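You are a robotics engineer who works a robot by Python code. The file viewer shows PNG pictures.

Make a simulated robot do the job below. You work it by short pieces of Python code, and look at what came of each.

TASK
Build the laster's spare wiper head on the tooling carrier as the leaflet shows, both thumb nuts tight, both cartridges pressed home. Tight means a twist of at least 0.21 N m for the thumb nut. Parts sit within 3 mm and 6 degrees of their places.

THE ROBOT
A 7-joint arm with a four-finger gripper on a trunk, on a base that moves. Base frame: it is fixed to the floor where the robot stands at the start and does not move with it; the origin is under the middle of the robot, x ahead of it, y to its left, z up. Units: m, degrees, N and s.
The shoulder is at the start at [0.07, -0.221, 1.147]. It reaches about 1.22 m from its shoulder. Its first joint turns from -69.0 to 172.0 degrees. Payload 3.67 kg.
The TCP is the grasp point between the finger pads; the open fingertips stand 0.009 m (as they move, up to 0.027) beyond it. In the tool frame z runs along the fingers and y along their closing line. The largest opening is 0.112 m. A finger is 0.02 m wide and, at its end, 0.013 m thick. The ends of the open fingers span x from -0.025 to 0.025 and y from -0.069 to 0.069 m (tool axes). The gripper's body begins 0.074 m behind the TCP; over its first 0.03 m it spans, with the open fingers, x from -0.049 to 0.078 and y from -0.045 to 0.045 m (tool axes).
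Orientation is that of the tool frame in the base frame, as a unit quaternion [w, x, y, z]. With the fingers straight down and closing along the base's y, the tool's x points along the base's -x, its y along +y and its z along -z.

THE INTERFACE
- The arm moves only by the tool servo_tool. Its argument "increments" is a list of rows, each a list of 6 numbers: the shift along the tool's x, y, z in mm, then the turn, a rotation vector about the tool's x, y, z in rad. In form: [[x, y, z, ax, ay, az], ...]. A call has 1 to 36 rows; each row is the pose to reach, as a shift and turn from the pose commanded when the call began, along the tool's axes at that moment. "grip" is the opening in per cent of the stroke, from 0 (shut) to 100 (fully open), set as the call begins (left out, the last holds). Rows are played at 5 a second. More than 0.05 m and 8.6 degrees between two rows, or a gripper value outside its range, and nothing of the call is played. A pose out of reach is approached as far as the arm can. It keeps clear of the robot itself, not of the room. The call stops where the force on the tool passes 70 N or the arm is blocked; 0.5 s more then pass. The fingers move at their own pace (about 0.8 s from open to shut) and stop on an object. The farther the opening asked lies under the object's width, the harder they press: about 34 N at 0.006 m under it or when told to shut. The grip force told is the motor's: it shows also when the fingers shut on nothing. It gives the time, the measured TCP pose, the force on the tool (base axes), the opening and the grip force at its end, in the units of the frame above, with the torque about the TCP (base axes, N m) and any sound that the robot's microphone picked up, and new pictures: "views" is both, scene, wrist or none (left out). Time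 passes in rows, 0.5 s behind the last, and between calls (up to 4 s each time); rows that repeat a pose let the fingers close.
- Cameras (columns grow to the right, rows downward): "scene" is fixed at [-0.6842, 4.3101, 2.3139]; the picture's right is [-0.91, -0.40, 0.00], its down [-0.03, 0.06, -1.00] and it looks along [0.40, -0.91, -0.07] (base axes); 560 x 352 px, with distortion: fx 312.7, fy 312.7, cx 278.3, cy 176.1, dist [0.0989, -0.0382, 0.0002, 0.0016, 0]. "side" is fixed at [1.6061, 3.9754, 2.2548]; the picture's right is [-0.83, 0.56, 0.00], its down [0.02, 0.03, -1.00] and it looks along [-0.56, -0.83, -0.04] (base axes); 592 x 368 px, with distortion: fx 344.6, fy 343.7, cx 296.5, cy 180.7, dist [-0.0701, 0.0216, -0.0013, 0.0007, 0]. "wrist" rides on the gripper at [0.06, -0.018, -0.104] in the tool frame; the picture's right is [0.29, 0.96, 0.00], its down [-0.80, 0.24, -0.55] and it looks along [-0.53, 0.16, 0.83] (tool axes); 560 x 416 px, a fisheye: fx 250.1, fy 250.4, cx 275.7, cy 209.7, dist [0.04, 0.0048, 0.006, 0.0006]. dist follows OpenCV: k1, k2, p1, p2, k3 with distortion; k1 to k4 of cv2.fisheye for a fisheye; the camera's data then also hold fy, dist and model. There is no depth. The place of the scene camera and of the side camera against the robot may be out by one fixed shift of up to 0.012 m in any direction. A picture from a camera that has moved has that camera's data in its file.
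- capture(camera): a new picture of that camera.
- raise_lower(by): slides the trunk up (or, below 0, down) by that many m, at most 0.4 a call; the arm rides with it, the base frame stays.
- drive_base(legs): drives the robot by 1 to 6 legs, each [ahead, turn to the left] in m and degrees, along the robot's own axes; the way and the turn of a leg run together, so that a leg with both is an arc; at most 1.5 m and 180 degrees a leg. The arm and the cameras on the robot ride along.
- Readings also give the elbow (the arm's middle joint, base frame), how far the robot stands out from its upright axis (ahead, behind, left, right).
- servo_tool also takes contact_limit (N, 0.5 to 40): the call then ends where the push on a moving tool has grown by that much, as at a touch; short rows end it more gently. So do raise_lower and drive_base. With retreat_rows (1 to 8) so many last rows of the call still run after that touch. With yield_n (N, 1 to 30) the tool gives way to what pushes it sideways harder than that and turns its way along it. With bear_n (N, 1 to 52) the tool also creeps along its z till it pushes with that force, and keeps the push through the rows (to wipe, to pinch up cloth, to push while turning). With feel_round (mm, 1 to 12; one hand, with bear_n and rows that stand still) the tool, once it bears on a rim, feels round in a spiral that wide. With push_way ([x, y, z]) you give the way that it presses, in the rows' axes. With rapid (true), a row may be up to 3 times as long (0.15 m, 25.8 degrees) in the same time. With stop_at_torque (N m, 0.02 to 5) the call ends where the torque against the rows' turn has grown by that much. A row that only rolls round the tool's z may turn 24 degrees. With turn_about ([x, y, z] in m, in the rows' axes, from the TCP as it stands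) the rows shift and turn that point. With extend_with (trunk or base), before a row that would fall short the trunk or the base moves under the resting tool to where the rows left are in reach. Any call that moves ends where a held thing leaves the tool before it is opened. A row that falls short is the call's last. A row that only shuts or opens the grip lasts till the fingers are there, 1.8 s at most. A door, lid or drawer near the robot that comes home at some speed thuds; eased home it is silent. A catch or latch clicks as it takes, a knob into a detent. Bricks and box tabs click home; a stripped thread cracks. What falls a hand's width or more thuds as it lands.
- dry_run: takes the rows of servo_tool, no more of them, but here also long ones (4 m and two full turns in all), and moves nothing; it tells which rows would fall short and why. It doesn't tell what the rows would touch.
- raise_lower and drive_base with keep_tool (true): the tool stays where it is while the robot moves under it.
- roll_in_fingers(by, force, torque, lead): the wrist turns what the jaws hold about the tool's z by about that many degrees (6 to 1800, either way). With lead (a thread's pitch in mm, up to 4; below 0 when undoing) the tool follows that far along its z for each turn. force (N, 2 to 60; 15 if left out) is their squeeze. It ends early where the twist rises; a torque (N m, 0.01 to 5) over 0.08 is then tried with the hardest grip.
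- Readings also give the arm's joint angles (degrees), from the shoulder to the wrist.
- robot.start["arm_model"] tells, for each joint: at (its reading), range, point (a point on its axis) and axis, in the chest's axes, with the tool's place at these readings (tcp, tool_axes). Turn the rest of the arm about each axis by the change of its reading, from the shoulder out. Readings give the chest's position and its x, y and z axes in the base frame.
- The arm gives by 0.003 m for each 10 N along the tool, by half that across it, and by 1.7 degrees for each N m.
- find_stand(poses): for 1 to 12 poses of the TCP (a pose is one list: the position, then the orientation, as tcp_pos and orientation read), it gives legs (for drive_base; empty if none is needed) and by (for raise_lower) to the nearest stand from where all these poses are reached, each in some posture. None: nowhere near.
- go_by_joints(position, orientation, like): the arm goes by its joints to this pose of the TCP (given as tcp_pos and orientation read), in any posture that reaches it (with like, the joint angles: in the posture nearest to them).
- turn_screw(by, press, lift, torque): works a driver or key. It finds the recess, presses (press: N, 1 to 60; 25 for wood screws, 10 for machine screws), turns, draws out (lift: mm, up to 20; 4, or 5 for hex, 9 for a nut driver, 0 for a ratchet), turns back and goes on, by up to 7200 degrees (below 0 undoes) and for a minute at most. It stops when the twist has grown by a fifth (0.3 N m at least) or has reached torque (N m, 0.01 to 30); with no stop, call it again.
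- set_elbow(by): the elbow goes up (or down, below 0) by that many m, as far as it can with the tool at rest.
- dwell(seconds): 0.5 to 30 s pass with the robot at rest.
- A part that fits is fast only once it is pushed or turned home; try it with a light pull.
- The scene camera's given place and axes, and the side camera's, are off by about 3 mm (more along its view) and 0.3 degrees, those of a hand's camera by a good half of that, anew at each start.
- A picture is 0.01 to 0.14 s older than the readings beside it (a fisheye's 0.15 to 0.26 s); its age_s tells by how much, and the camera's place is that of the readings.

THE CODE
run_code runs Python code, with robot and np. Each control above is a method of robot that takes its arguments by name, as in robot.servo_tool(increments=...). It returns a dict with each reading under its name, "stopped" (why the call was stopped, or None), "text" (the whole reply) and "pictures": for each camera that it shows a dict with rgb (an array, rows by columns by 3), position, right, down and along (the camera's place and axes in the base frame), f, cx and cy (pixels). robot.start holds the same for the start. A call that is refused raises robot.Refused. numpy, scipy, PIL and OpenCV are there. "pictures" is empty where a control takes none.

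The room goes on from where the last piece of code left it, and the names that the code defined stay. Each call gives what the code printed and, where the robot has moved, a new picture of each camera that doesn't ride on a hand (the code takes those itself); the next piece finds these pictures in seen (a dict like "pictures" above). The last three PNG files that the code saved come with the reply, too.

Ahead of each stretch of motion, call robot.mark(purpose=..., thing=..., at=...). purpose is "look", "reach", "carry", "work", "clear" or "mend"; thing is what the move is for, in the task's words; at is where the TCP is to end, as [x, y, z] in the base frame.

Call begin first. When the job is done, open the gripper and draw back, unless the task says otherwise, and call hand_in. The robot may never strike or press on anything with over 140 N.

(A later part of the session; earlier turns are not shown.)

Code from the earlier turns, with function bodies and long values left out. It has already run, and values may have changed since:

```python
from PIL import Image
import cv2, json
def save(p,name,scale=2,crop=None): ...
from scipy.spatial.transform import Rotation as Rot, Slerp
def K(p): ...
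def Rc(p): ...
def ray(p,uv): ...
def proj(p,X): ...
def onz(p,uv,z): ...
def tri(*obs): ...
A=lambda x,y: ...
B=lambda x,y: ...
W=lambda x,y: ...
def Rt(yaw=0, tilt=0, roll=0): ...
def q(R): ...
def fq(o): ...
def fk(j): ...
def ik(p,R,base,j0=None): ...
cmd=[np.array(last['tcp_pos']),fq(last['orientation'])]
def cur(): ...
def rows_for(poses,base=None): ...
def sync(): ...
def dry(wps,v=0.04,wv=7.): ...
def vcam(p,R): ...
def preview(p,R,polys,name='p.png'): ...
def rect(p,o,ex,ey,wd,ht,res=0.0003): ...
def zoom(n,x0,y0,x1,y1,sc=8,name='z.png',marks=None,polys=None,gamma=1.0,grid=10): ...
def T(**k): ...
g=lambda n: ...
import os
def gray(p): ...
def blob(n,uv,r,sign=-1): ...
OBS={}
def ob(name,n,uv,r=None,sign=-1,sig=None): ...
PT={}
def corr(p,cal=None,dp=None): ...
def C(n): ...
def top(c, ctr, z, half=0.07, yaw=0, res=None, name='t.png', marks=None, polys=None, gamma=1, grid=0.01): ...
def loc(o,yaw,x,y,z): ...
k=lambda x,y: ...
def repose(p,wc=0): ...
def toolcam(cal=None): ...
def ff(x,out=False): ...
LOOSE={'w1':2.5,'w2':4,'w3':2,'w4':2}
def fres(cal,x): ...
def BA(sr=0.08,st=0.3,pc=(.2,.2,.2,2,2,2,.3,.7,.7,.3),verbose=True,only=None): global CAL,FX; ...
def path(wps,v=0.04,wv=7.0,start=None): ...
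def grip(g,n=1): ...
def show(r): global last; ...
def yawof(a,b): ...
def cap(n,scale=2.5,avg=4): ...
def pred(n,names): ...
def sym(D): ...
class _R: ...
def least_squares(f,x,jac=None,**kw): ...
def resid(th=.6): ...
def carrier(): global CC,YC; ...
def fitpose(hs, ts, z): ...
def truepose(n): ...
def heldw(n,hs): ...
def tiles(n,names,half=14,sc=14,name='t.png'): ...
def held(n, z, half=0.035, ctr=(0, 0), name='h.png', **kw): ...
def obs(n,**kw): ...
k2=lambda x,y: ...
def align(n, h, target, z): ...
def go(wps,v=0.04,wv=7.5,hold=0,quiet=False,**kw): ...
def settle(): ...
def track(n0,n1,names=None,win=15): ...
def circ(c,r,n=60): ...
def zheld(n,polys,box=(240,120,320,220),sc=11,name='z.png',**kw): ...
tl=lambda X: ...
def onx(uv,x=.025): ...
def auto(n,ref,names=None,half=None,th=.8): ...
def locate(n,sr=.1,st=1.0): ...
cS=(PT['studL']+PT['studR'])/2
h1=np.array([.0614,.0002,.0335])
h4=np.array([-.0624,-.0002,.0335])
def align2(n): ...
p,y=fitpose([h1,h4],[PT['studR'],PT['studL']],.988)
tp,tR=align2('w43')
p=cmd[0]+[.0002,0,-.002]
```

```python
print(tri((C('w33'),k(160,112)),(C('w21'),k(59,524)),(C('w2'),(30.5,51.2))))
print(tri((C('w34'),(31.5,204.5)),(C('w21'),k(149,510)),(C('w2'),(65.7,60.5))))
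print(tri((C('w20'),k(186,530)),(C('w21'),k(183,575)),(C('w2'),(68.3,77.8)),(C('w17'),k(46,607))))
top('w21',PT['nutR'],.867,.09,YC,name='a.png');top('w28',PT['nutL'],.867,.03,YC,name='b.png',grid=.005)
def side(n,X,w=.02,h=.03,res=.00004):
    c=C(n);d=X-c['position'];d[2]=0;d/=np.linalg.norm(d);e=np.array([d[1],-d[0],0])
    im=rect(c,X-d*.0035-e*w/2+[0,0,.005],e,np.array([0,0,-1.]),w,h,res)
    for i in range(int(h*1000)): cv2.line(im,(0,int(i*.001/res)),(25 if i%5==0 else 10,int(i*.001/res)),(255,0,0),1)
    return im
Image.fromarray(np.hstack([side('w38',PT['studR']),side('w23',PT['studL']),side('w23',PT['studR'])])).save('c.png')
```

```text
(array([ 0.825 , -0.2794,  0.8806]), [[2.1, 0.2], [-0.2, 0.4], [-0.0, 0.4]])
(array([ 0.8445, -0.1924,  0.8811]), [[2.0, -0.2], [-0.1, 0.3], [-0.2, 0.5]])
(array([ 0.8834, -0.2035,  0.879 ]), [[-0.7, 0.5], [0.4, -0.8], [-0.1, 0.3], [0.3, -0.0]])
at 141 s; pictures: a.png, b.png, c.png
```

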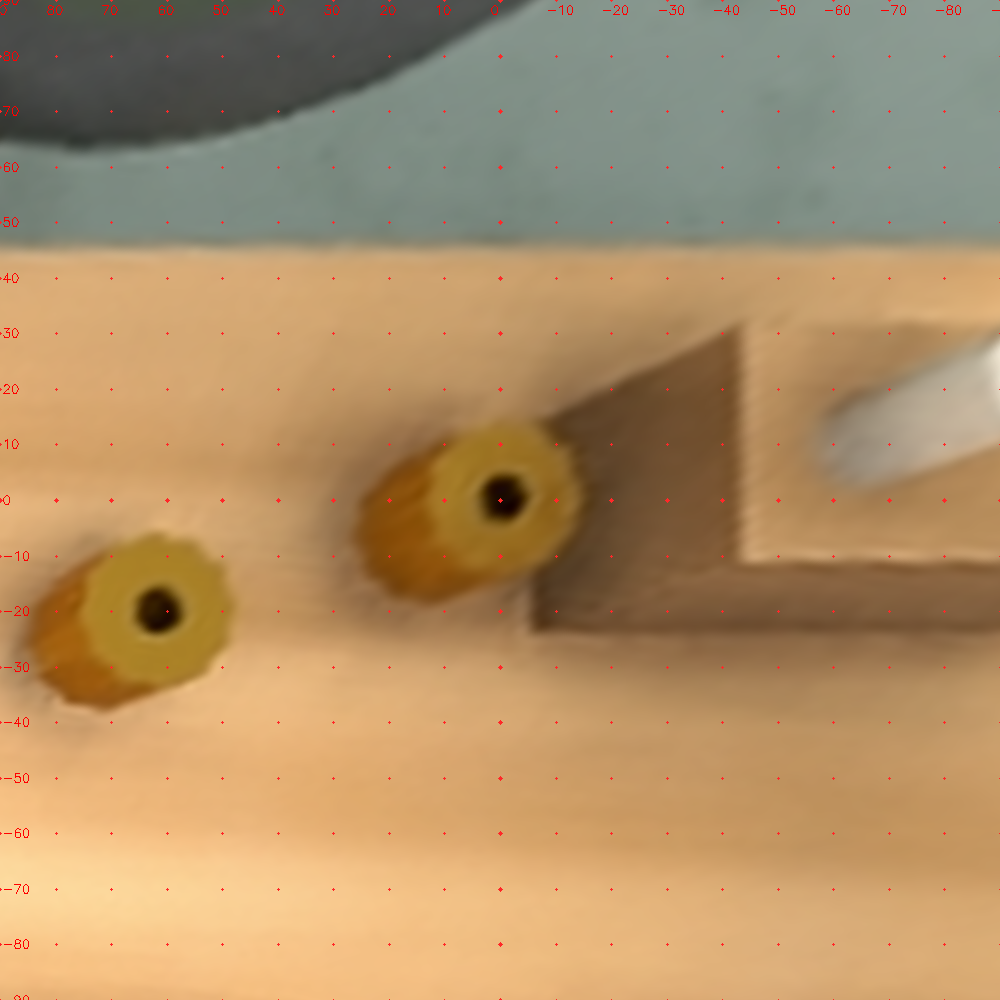

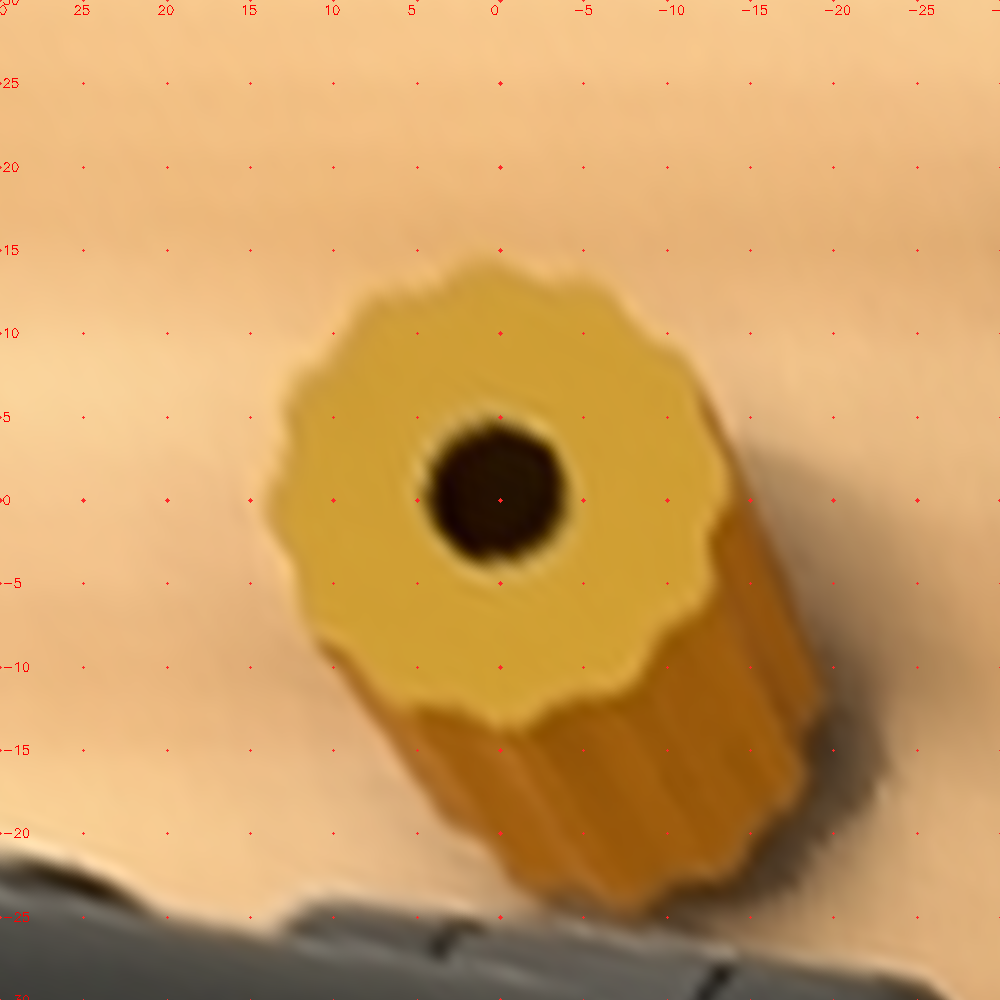

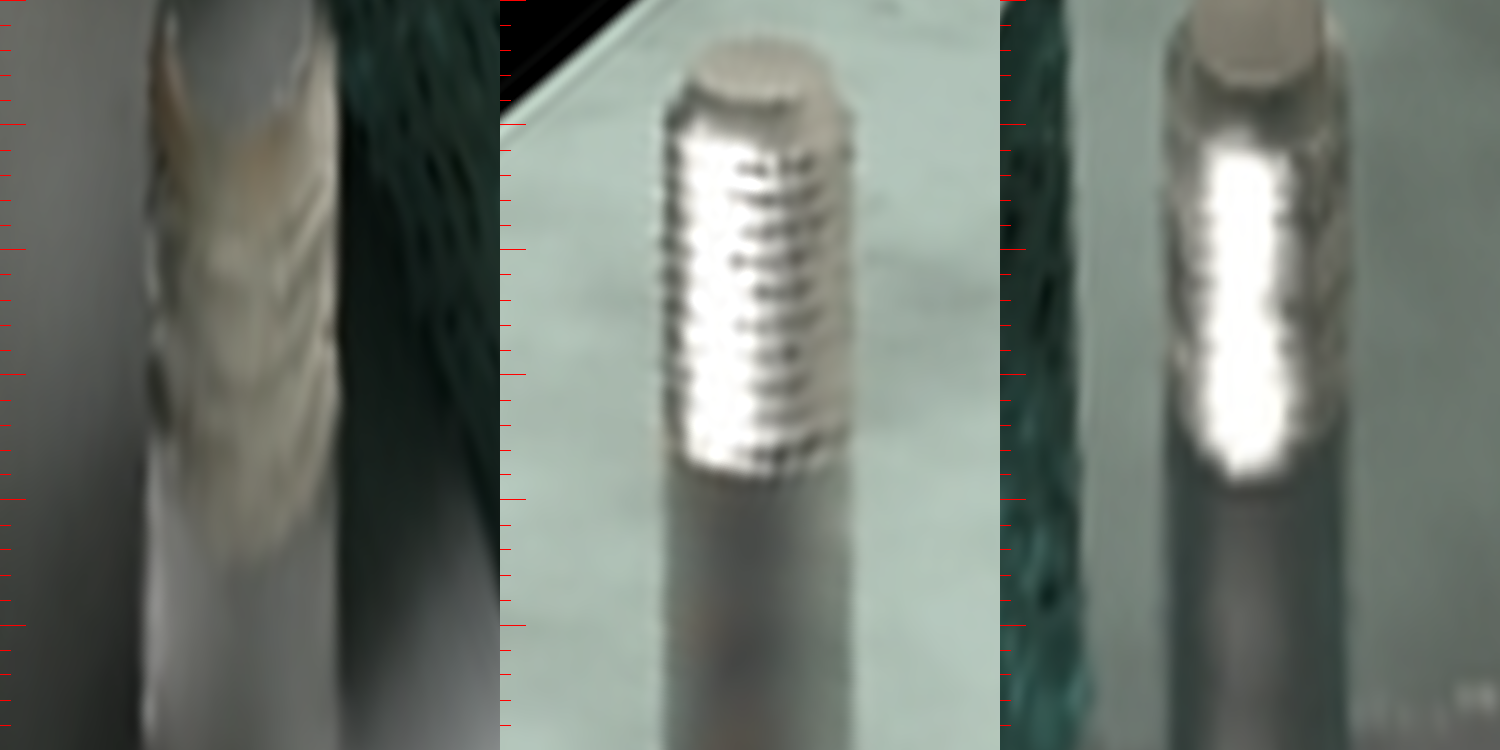

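```python
go([(cmd[0]-[0,0,.002],None)])
robot.mark(purpose='clear',thing='brown bar',at=[.8814,.147,1.0])
grip(42);cap('w45',2);os.remove('w.png')
cmd[0]=cur()[0]
pN=np.r_[PT['nutL'][:2],.883];yN=YC+93
robot.mark(purpose='reach',thing='thumb nut',at=list(pN))
go([([cmd[0][0],cmd[0][1],.985],None),([.878,.11,1.0],Rt(YC+90)),([.87,.03,.995],None),(pN+[.002,.015,.07],Rt(yN)),(pN+[0,0,.03],None)]);settle()
cap('w46',2.5);top('w46',PT['nutR'],.88,.06,YC,name='a.png');top('w46',PT['nutL'],.867,.03,YC,name='b.png',grid=.005);
```

```text
time: 141.8; tcp_pos: [0.8811, 0.147, 0.9391]; orientation: [-0.001, -0.627, 0.779, 0.001]; ft_force: [0.6, -4.0, -1.3]; torque: [-0.18, 0.07, 0.1]; grip_width: 0.03; grip_force: 33.9; joint angles: [112.6, 78.7, 66.9, 119.8, -86.6, -87.1, -28.7]
err mm [-0.5  0.   2. ] deg [ 0.02  0.26 -0.29]
time: 144.0; tcp_pos: [0.8817, 0.1468, 0.9391]; orientation: [-0.001, -0.627, 0.779, 0.002]; ft_force: [0.1, -0.3, 0.0]; mean force: [0.17, 0.07, -1.53]; torque: [0.01, -0.01, -0.03]; grip_width: 0.0469; grip_force: 0.0; joint angles: [112.7, 78.7, 66.8, 119.6, -86.5, -87.1, -28.8]
time: 147.2; tcp_pos: [0.8594, -0.1068, 0.9142]; orientation: [-0.001, -0.647, 0.762, 0.001]; ft_force: [0.1, 0.1, -1.0]; torque: [0.01, 0.01, 0.01]; grip_width: 0.0469; grip_force: 0.0; joint angles: [118.3, 96.6, 64.0, 107.8, -92.9, -93.2, -59.9]
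err mm [-0.2  1.8  1.2] deg [0.01 0.16 0.01]
time: 147.8; tcp_pos: [0.8596, -0.1063, 0.9139]; orientation: [-0.001, -0.647, 0.762, 0.002]; ft_force: [0.4, 0.4, 0.0]; mean force: [0.12, -0.56, -0.23]; torque: [0.01, 0.05, 0.01]; grip_width: 0.0469; grip_force: 0.0; joint angles: [118.1, 96.7, 63.8, 107.1, -92.7, -92.8, -60.6]
at 148 s; pictures: scene, side, w.png, a.png, b.png
```

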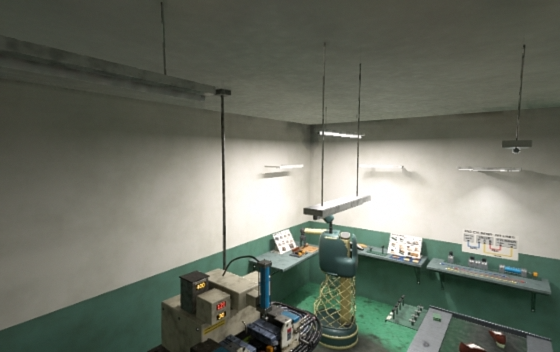

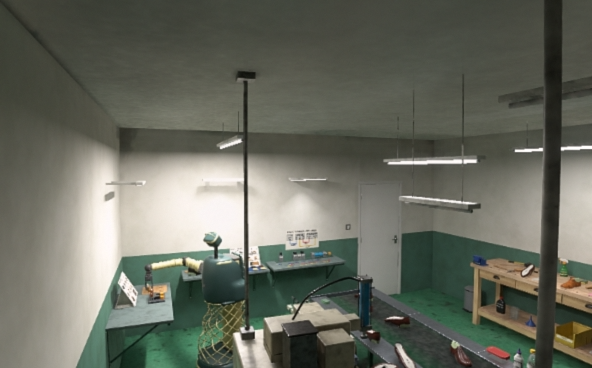

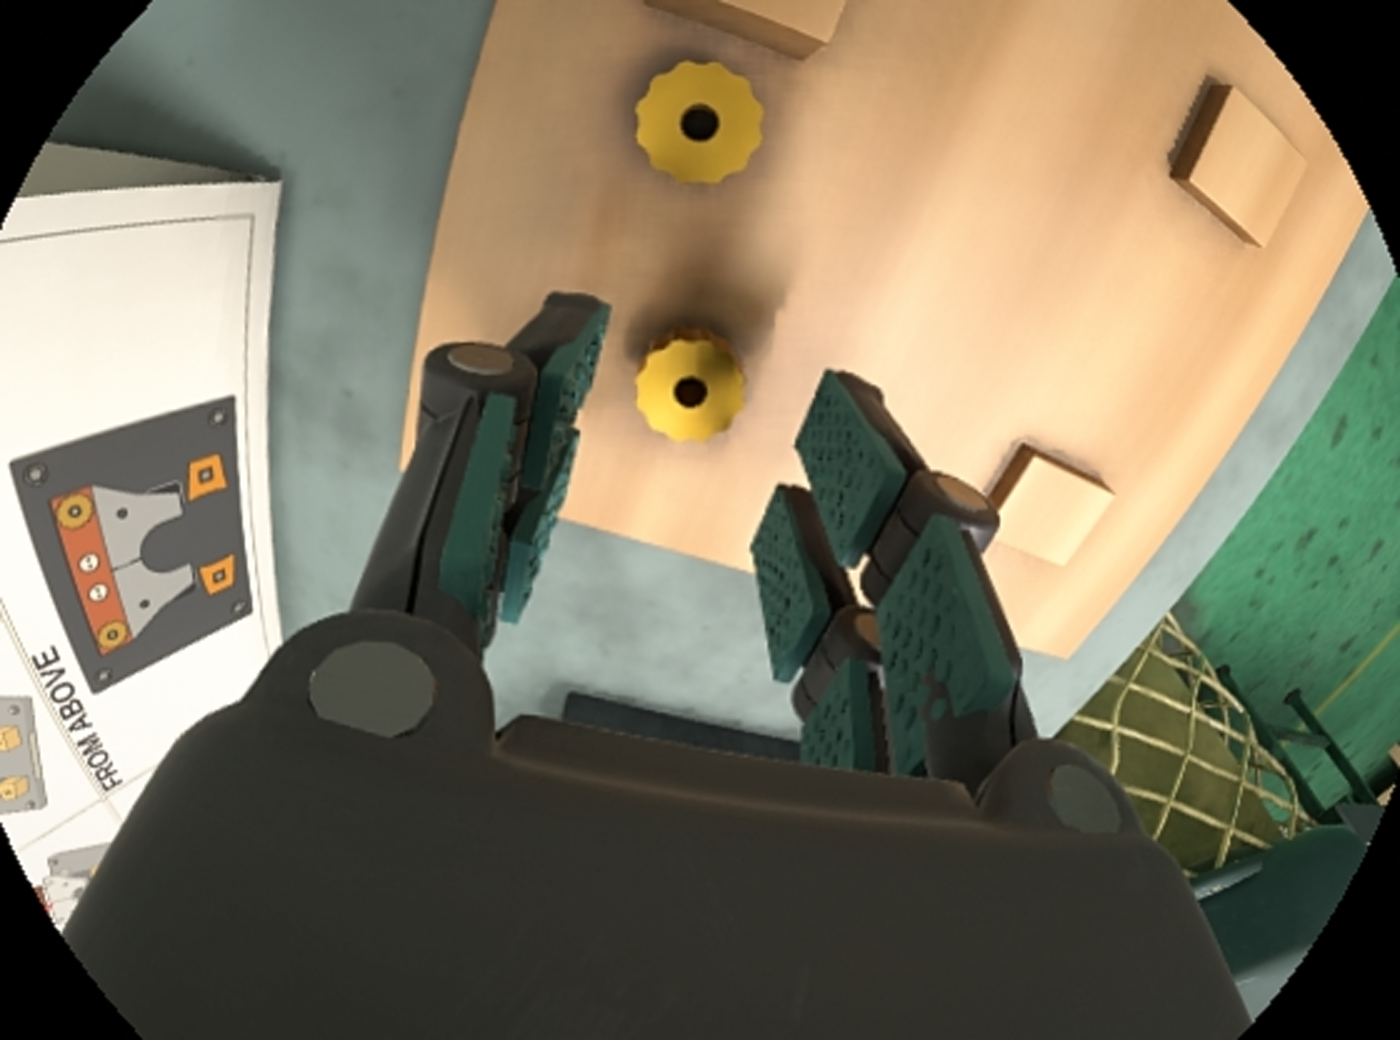

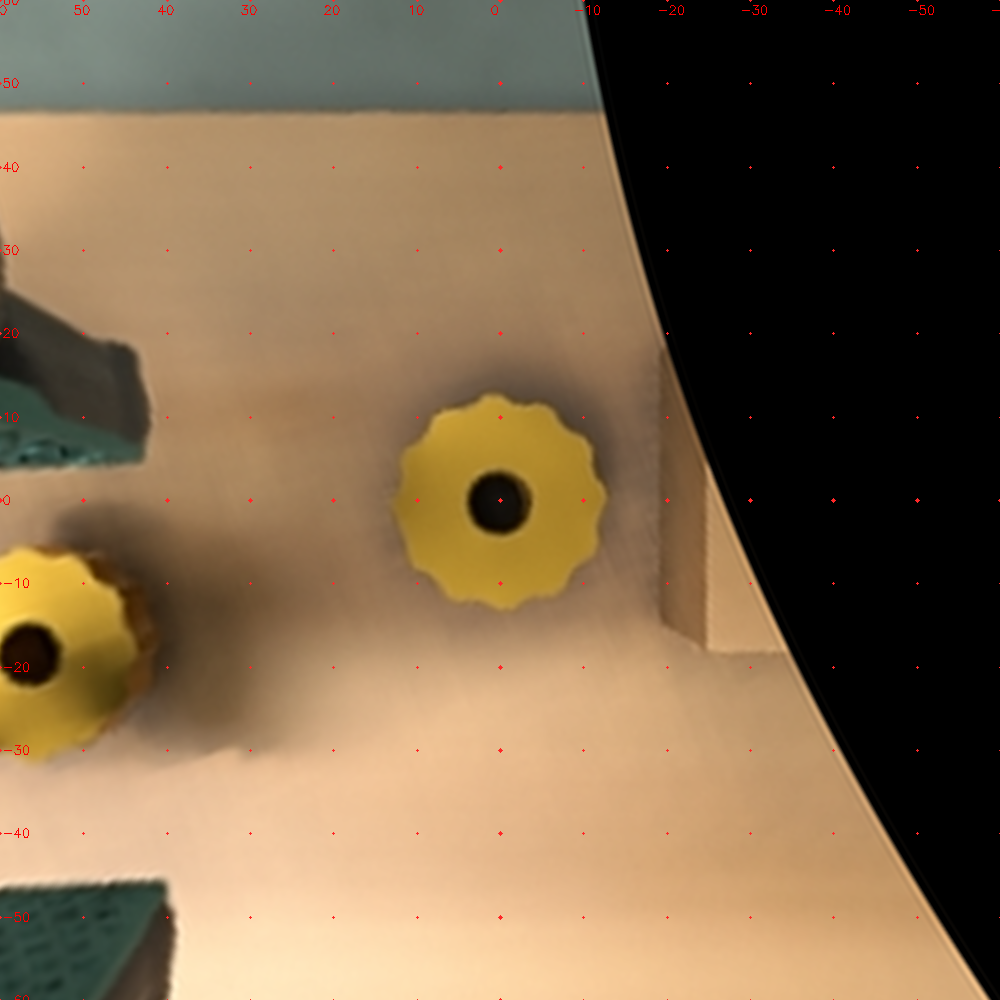

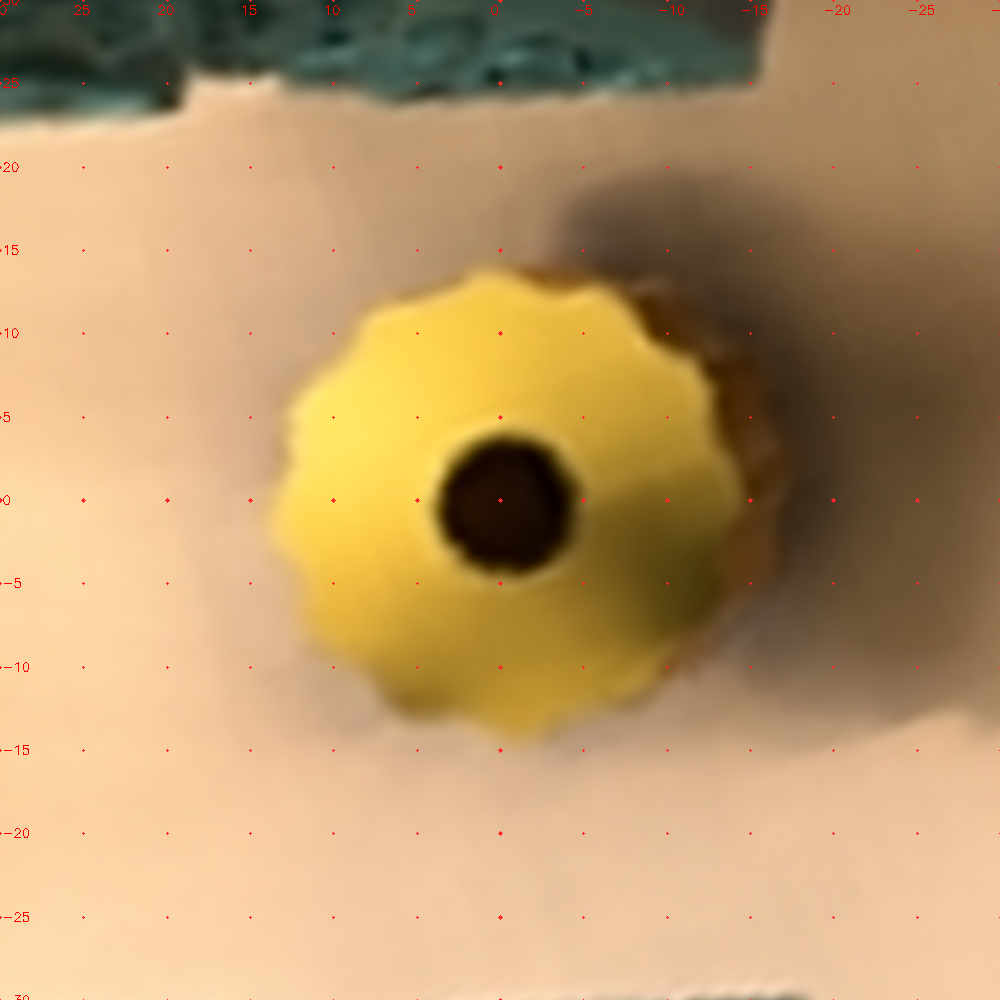

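```python
cmd[0]=cur()[0];cmd[1]=Rot.from_rotvec([.04,.18,-.05],degrees=True)*cmd[1]
r=go([(loc(PT['nutL'],YC,-.0003,-.0004,.883),Rt(yN))],v=.018)
assert not r['stopped']
r=grip(0);assert .022<r['grip_width']<.03
cap('w47')
robot.mark(purpose='carry',thing='thumb nut onto the left stud',at=[*PT['studL'][:2],.978])
p=np.r_[PT['studL'][:2],.988]
go([(cmd[0]+[0,.002,.045],None),([.872,.02,1.005],None),(p+[-.003,-.025,.02],None),(p,None)]);settle()
cap('w48');held('w48',.016,.025,grid=.005);tiles('w48',['studL','washFL','postL','pinL','pinR','postR'])
```

```text
time: 149.6; tcp_pos: [0.8591, -0.11, 0.8819]; orientation: [-0.002, -0.647, 0.763, -0.001]; ft_force: [0.0, -0.7, -0.6]; torque: [-0.03, 0.0, -0.01]; grip_width: 0.0469; grip_force: 0.1; joint angles: [116.8, 96.8, 61.7, 107.3, -94.2, -89.6, -60.4]
err mm [-0.1 -1.1 -1.1] deg [-0.24  0.1  -0.07]
time: 150.5; tcp_pos: [0.8592, -0.1096, 0.8829]; orientation: [-0.002, -0.647, 0.763, -0.001]; ft_force: [-0.2, -0.3, 1.4]; mean force: [-0.14, -0.03, 0.93]; torque: [0.05, -0.05, -0.01]; grip_width: 0.026; grip_force: 33.5; joint angles: [116.7, 96.9, 61.6, 106.7, -94.0, -89.3, -61.0]
time: 153.9; tcp_pos: [0.8941, 0.2052, 0.9834]; orientation: [-0.002, -0.647, 0.763, 0.0]; ft_force: [0.2, -0.7, -0.1]; torque: [-0.01, 0.02, 0.01]; grip_width: 0.026; grip_force: 34.2; joint angles: [114.6, 72.1, 68.9, 119.3, -82.5, -88.8, -26.0]
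err mm [-0.6 -2.7 -4.6] deg [-0.15  0.17 -0.07]
time: 154.4; tcp_pos: [0.8941, 0.2054, 0.9835]; orientation: [-0.002, -0.647, 0.763, 0.0]; ft_force: [0.5, 0.1, -0.9]; mean force: [-0.07, 0.3, -0.59]; torque: [-0.02, -0.04, 0.0]; grip_width: 0.026; grip_force: 33.4; joint angles: [114.6, 72.1, 68.9, 119.3, -82.5, -88.8, -26.0]
at 154 s; pictures: scene, side, w.png, h.png, t.png
```

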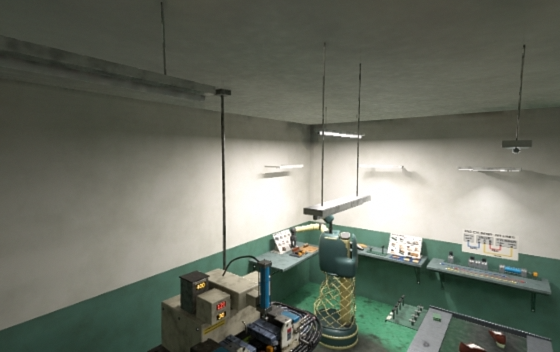

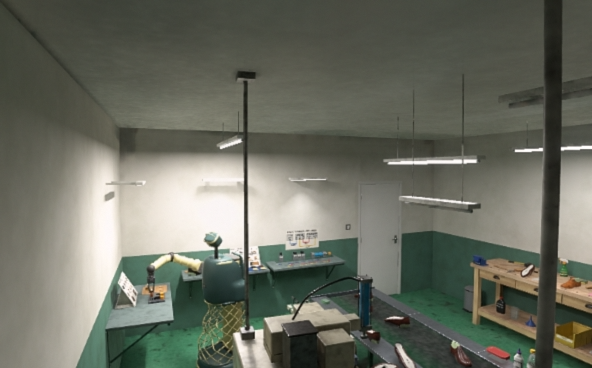

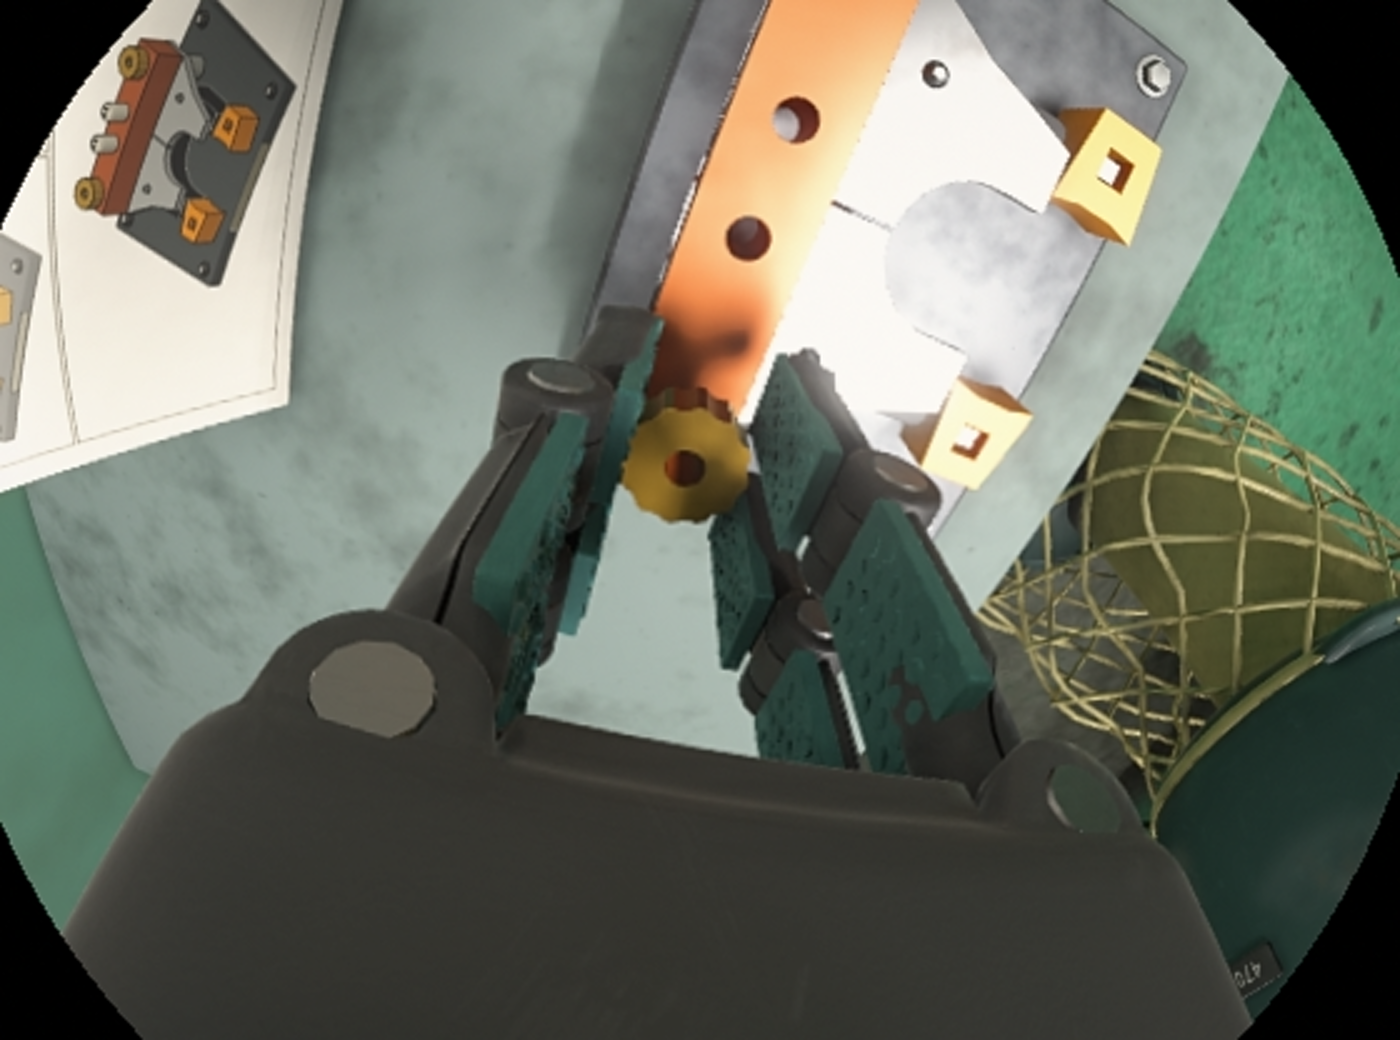

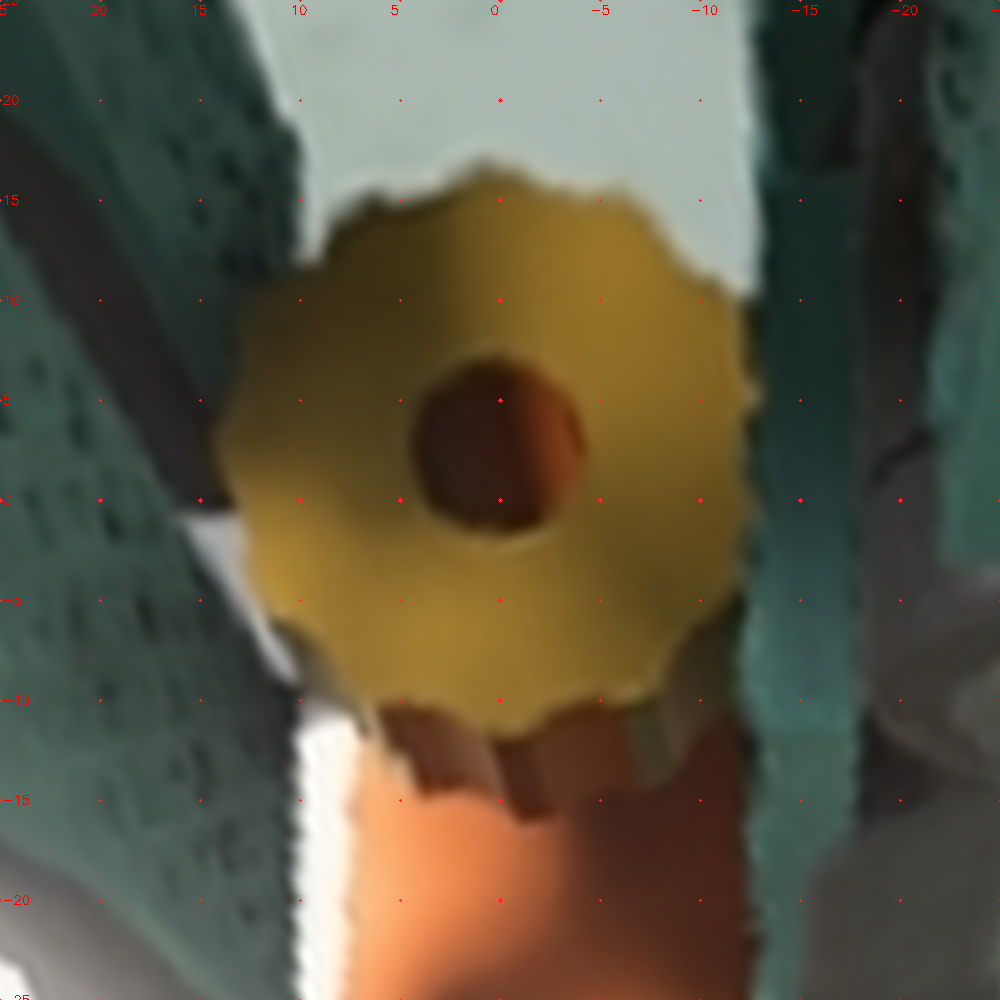

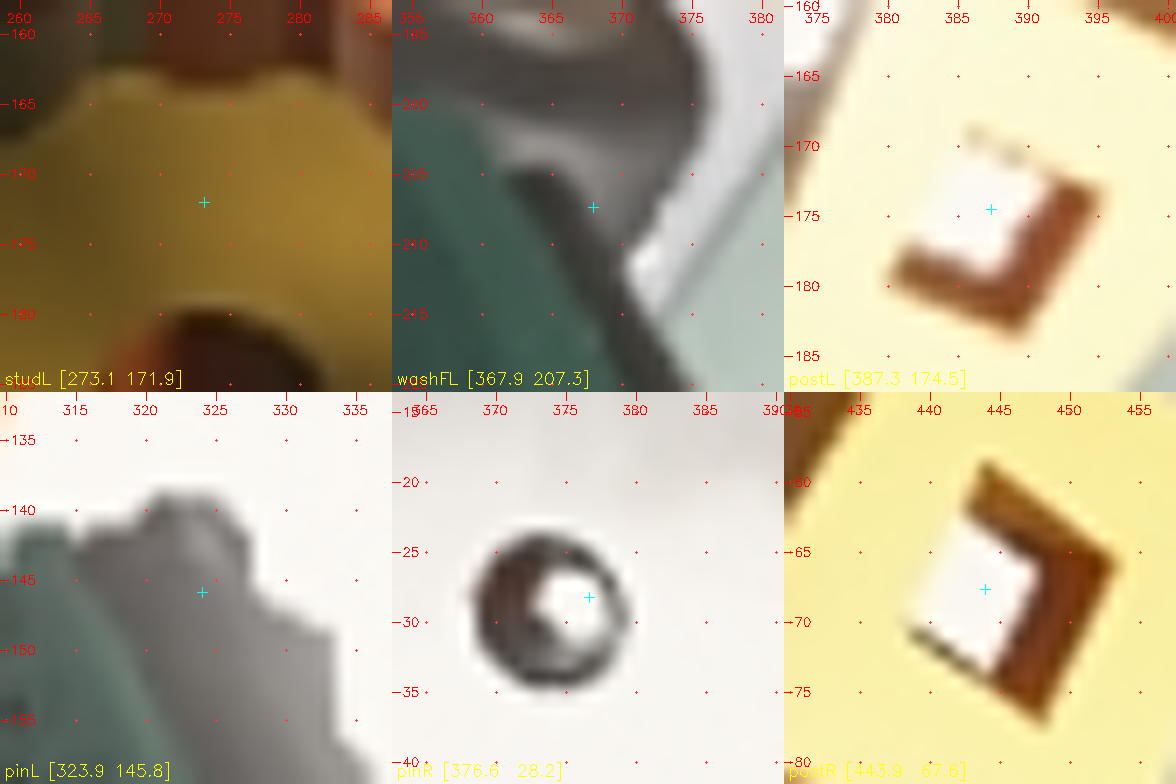

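```python
auto('w48','w42',['washFR','postR','leafBL'],th=.6);obs('w48',pinR=(375.4,28.8),postL=(386.3,175))
ob('washFR','w48',k(1153,76));locate('w48')
Image.fromarray(np.hstack([held(n,.0155,.025,name=None,grid=.005,res=.00007) for n in('w47','w48')])).save('h.png')
hn=np.array([-.0025,.0001,.0275])
p=align('w48',hn,PT['studL'],.980)
top('w48',cS,.9342,.03,YC,name='b.png',grid=.005);
```

```text
washFR 0.86 [0.6 0.4] | postR 0.88 [0.7 0.3] | leafBL 0.99 [-0.5 -1. ] | 
w48 ['washFR', 'postR', 'leafBL', 'pinR', 'postL'] [ 0.01 -0.06  0.08 -0.71 -0.4   0.61] res px 0.39
offset mm [-1.02 -0.49  7.94] true-cmd [-1.27 -2.91 -3.89] rot [-0.14  0.12  0.01]
at 154 s; pictures: h.png, b.png
```

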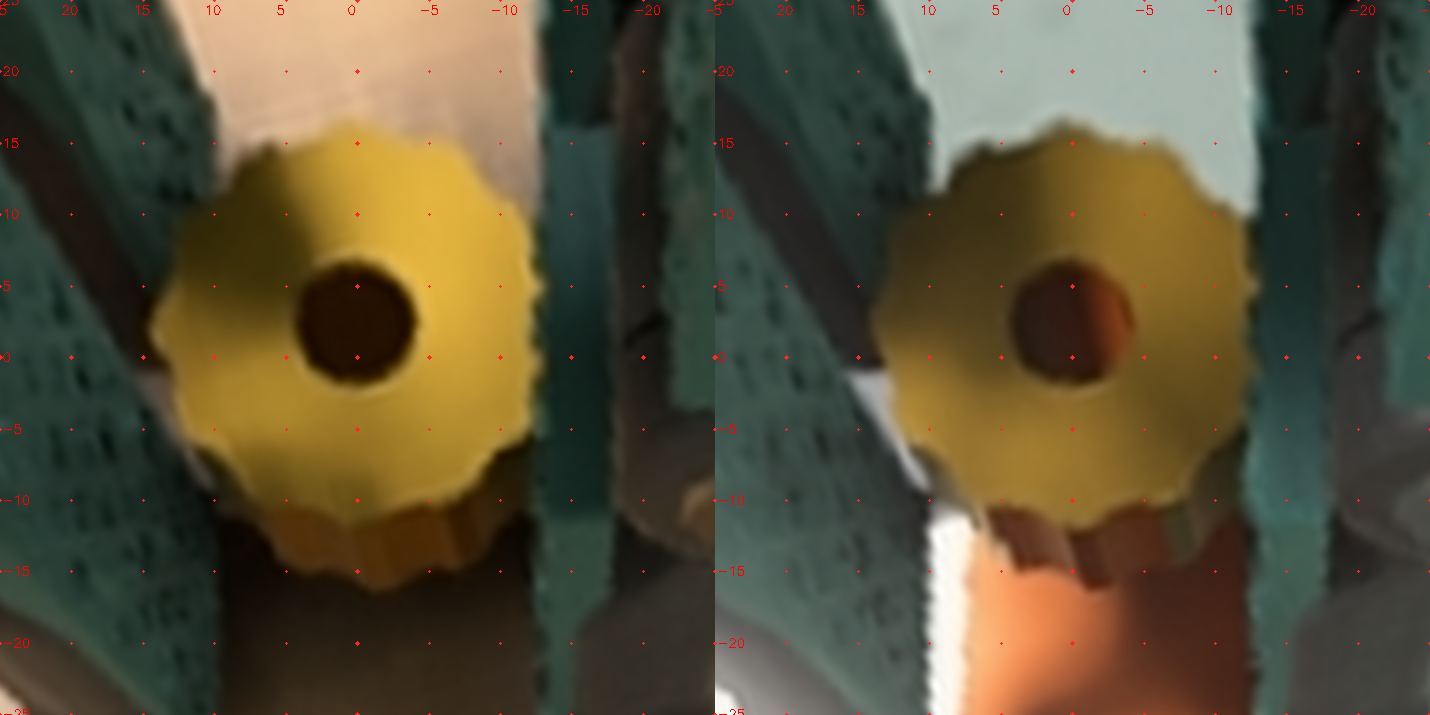

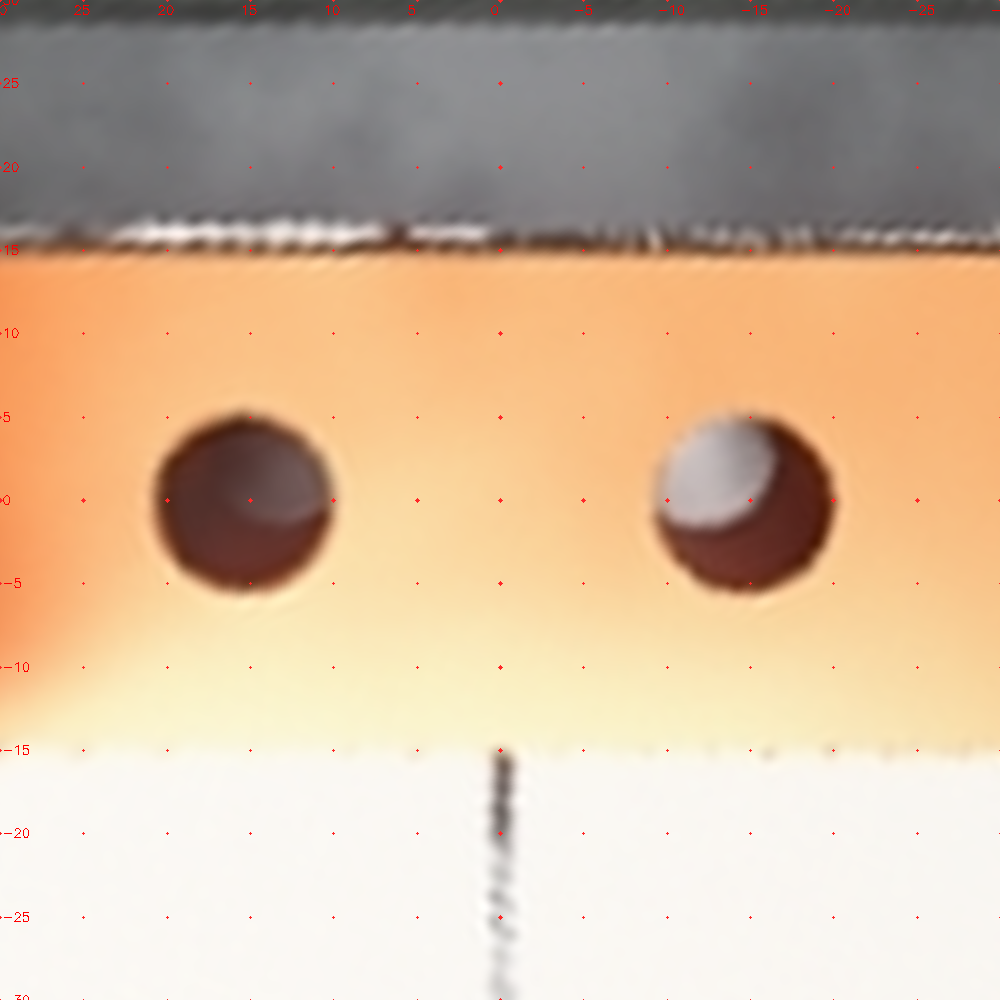

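```python
for a,(x,y_) in dict(boreL=(-.0002,.0154),boreR=(-.0002,-.0147)).items():
    PT[a]=loc(cS,YC,x,y_,.9342);OBS[(a,'w48')]=(proj(C('w48'),PT[a]),.2)
cmd[1]=Rot.from_rotvec([-.12,.12,0],degrees=True)*cmd[1]
r=go([(p,Rt(yN)),([p[0],p[1],.966],None)],v=.002,contact_limit=4)
cap('w49',2);auto('w49','w48',['washFR','postR','leafBL','pinR','postL']);auto('w49','w48',['boreL','boreR'],half=.008);locate('w49');p=align('w49',hn,PT['studL'],.974)
held('w49',.0155,.025,grid=.005);
```

```text
time: 157.1; tcp_pos: [0.8943, 0.2067, 0.969]; orientation: [-0.002, -0.647, 0.763, 0.0]; ft_force: [-0.5, -0.7, -1.5]; torque: [0.0, -0.01, 0.01]; grip_width: 0.026; grip_force: 34.1; joint angles: [113.8, 71.9, 67.9, 119.3, -83.5, -87.4, -25.8]; stopped in row 11: the force on the tool changed by as much as was asked; the commanded pose now lies on the row's line, as far along as the tool got
washFR 0.98 [-0.7  0.5] | postR 0.99 [-0.5  0.5] | leafBL 1.0 [-0.3  0.1] | pinR 0.92 [-0.4  0.4] | postL 0.98 [-0.4  0.5] | 
boreL 0.99 [-0.3  0.4] | boreR 0.97 [-0.2  0.5] | 
w49 ['washFR', 'postR', 'leafBL', 'pinR', 'postL', 'boreL', 'boreR'] [ 0.01 -0.08  0.07  0.05 -0.43 -0.02] res px 0.32
offset mm [ 0.01  0.78 -7.19] true-cmd [ 0.    0.78 -0.02] rot [-0.14  0.09 -0.  ]
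at 157 s; pictures: scene, side, w.png, h.png
```

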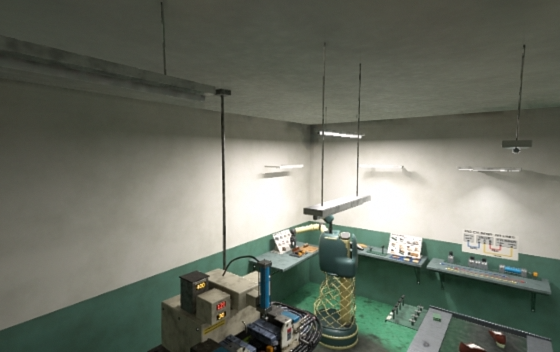

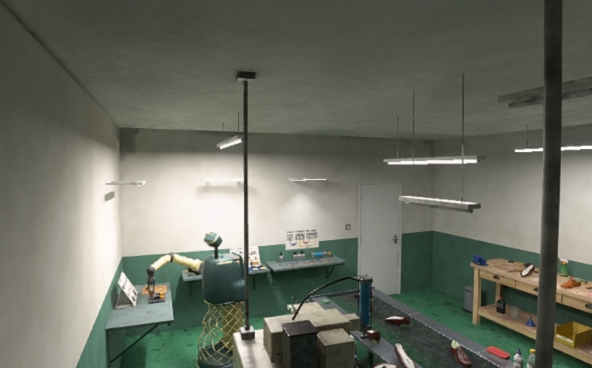

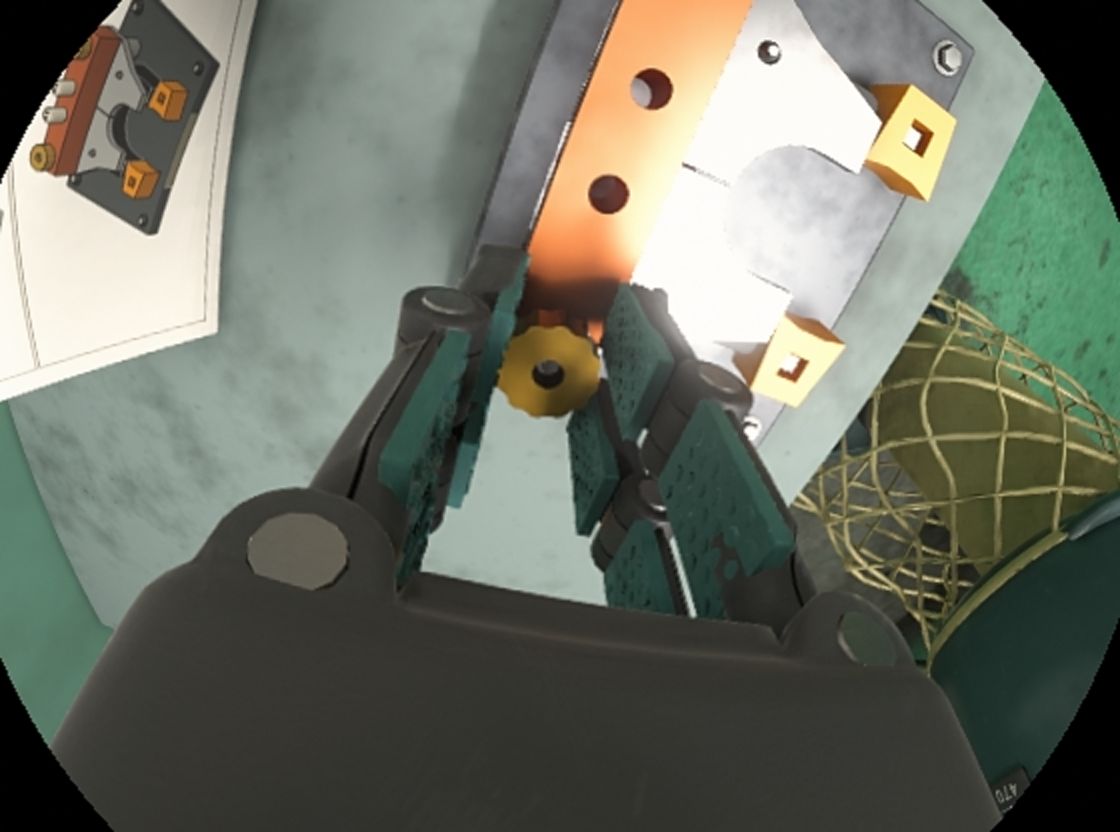

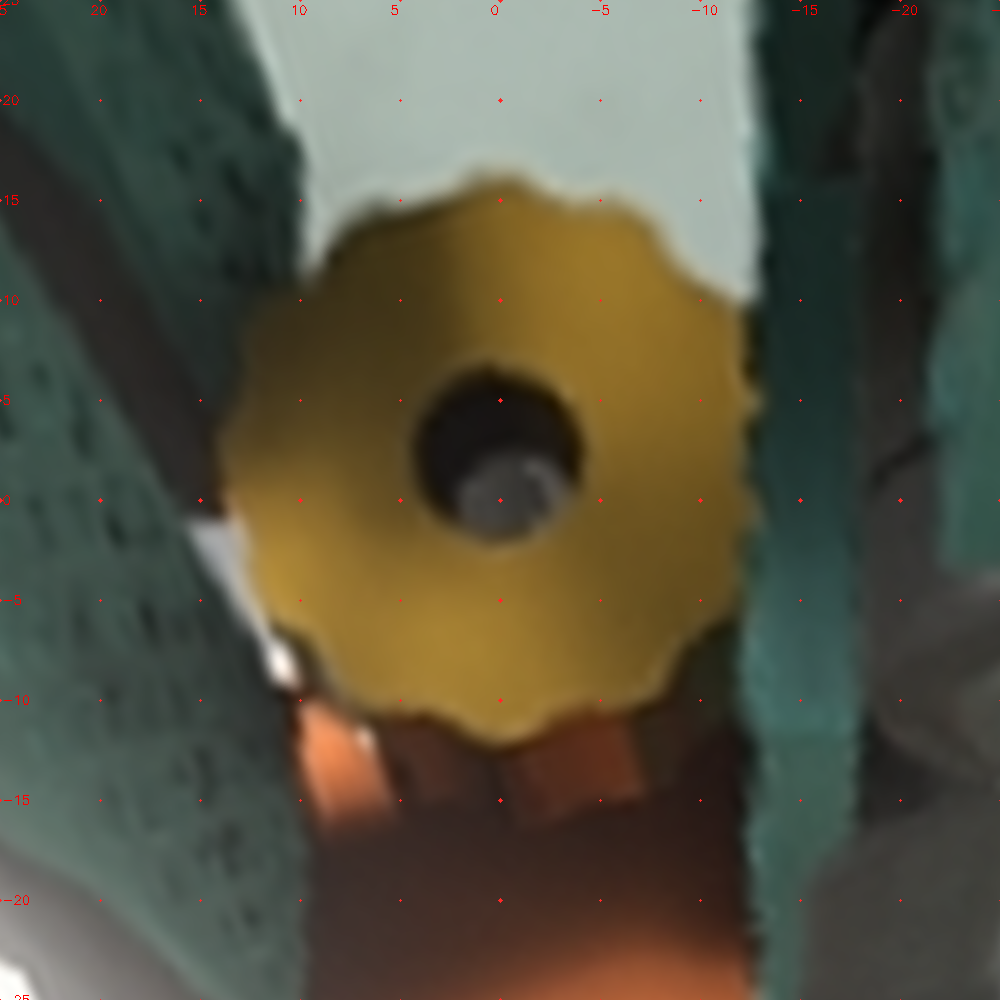

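```python
robot.mark(purpose='work',thing='left thumb nut: screw down tight',at=[*PT['studL'][:2],.966])
n=9;rows=[[0,0,min(.5,.25*(i+1))+1.25*(20*(i+1))/360,0,0,float(np.radians(20*(i+1)))] for i in range(n)]
try:
    r=robot.servo_tool(increments=rows,turn_about=[-.0021,0,0],stop_at_torque=.12)
except robot.Refused as e:
    print('refused',e)
    rows=[[0,0,min(.5,.25*(i+1))+1.25*(8.2*(i+1))/360,0,0,float(np.radians(180/22*(i+1)))] for i in range(22)]
    r=robot.servo_tool(increments=rows,turn_about=[-.0021,0,0],stop_at_torque=.12)
show(r);cap('w50',2);held('w50',.0155,.025,grid=.005);
```

```text
time: 159.2; tcp_pos: [0.8952, 0.2093, 0.9673]; orientation: [0.002, 0.762, 0.648, -0.003]; ft_force: [-2.5, -5.5, 4.2]; torque: [-0.1, 0.05, 0.03]; grip_width: 0.026; grip_force: 34.1; joint angles: [116.7, 71.2, 64.4, 119.3, -82.9, -86.1, 154.1]
at 159 s; pictures: scene, side, w.png, h.png
```

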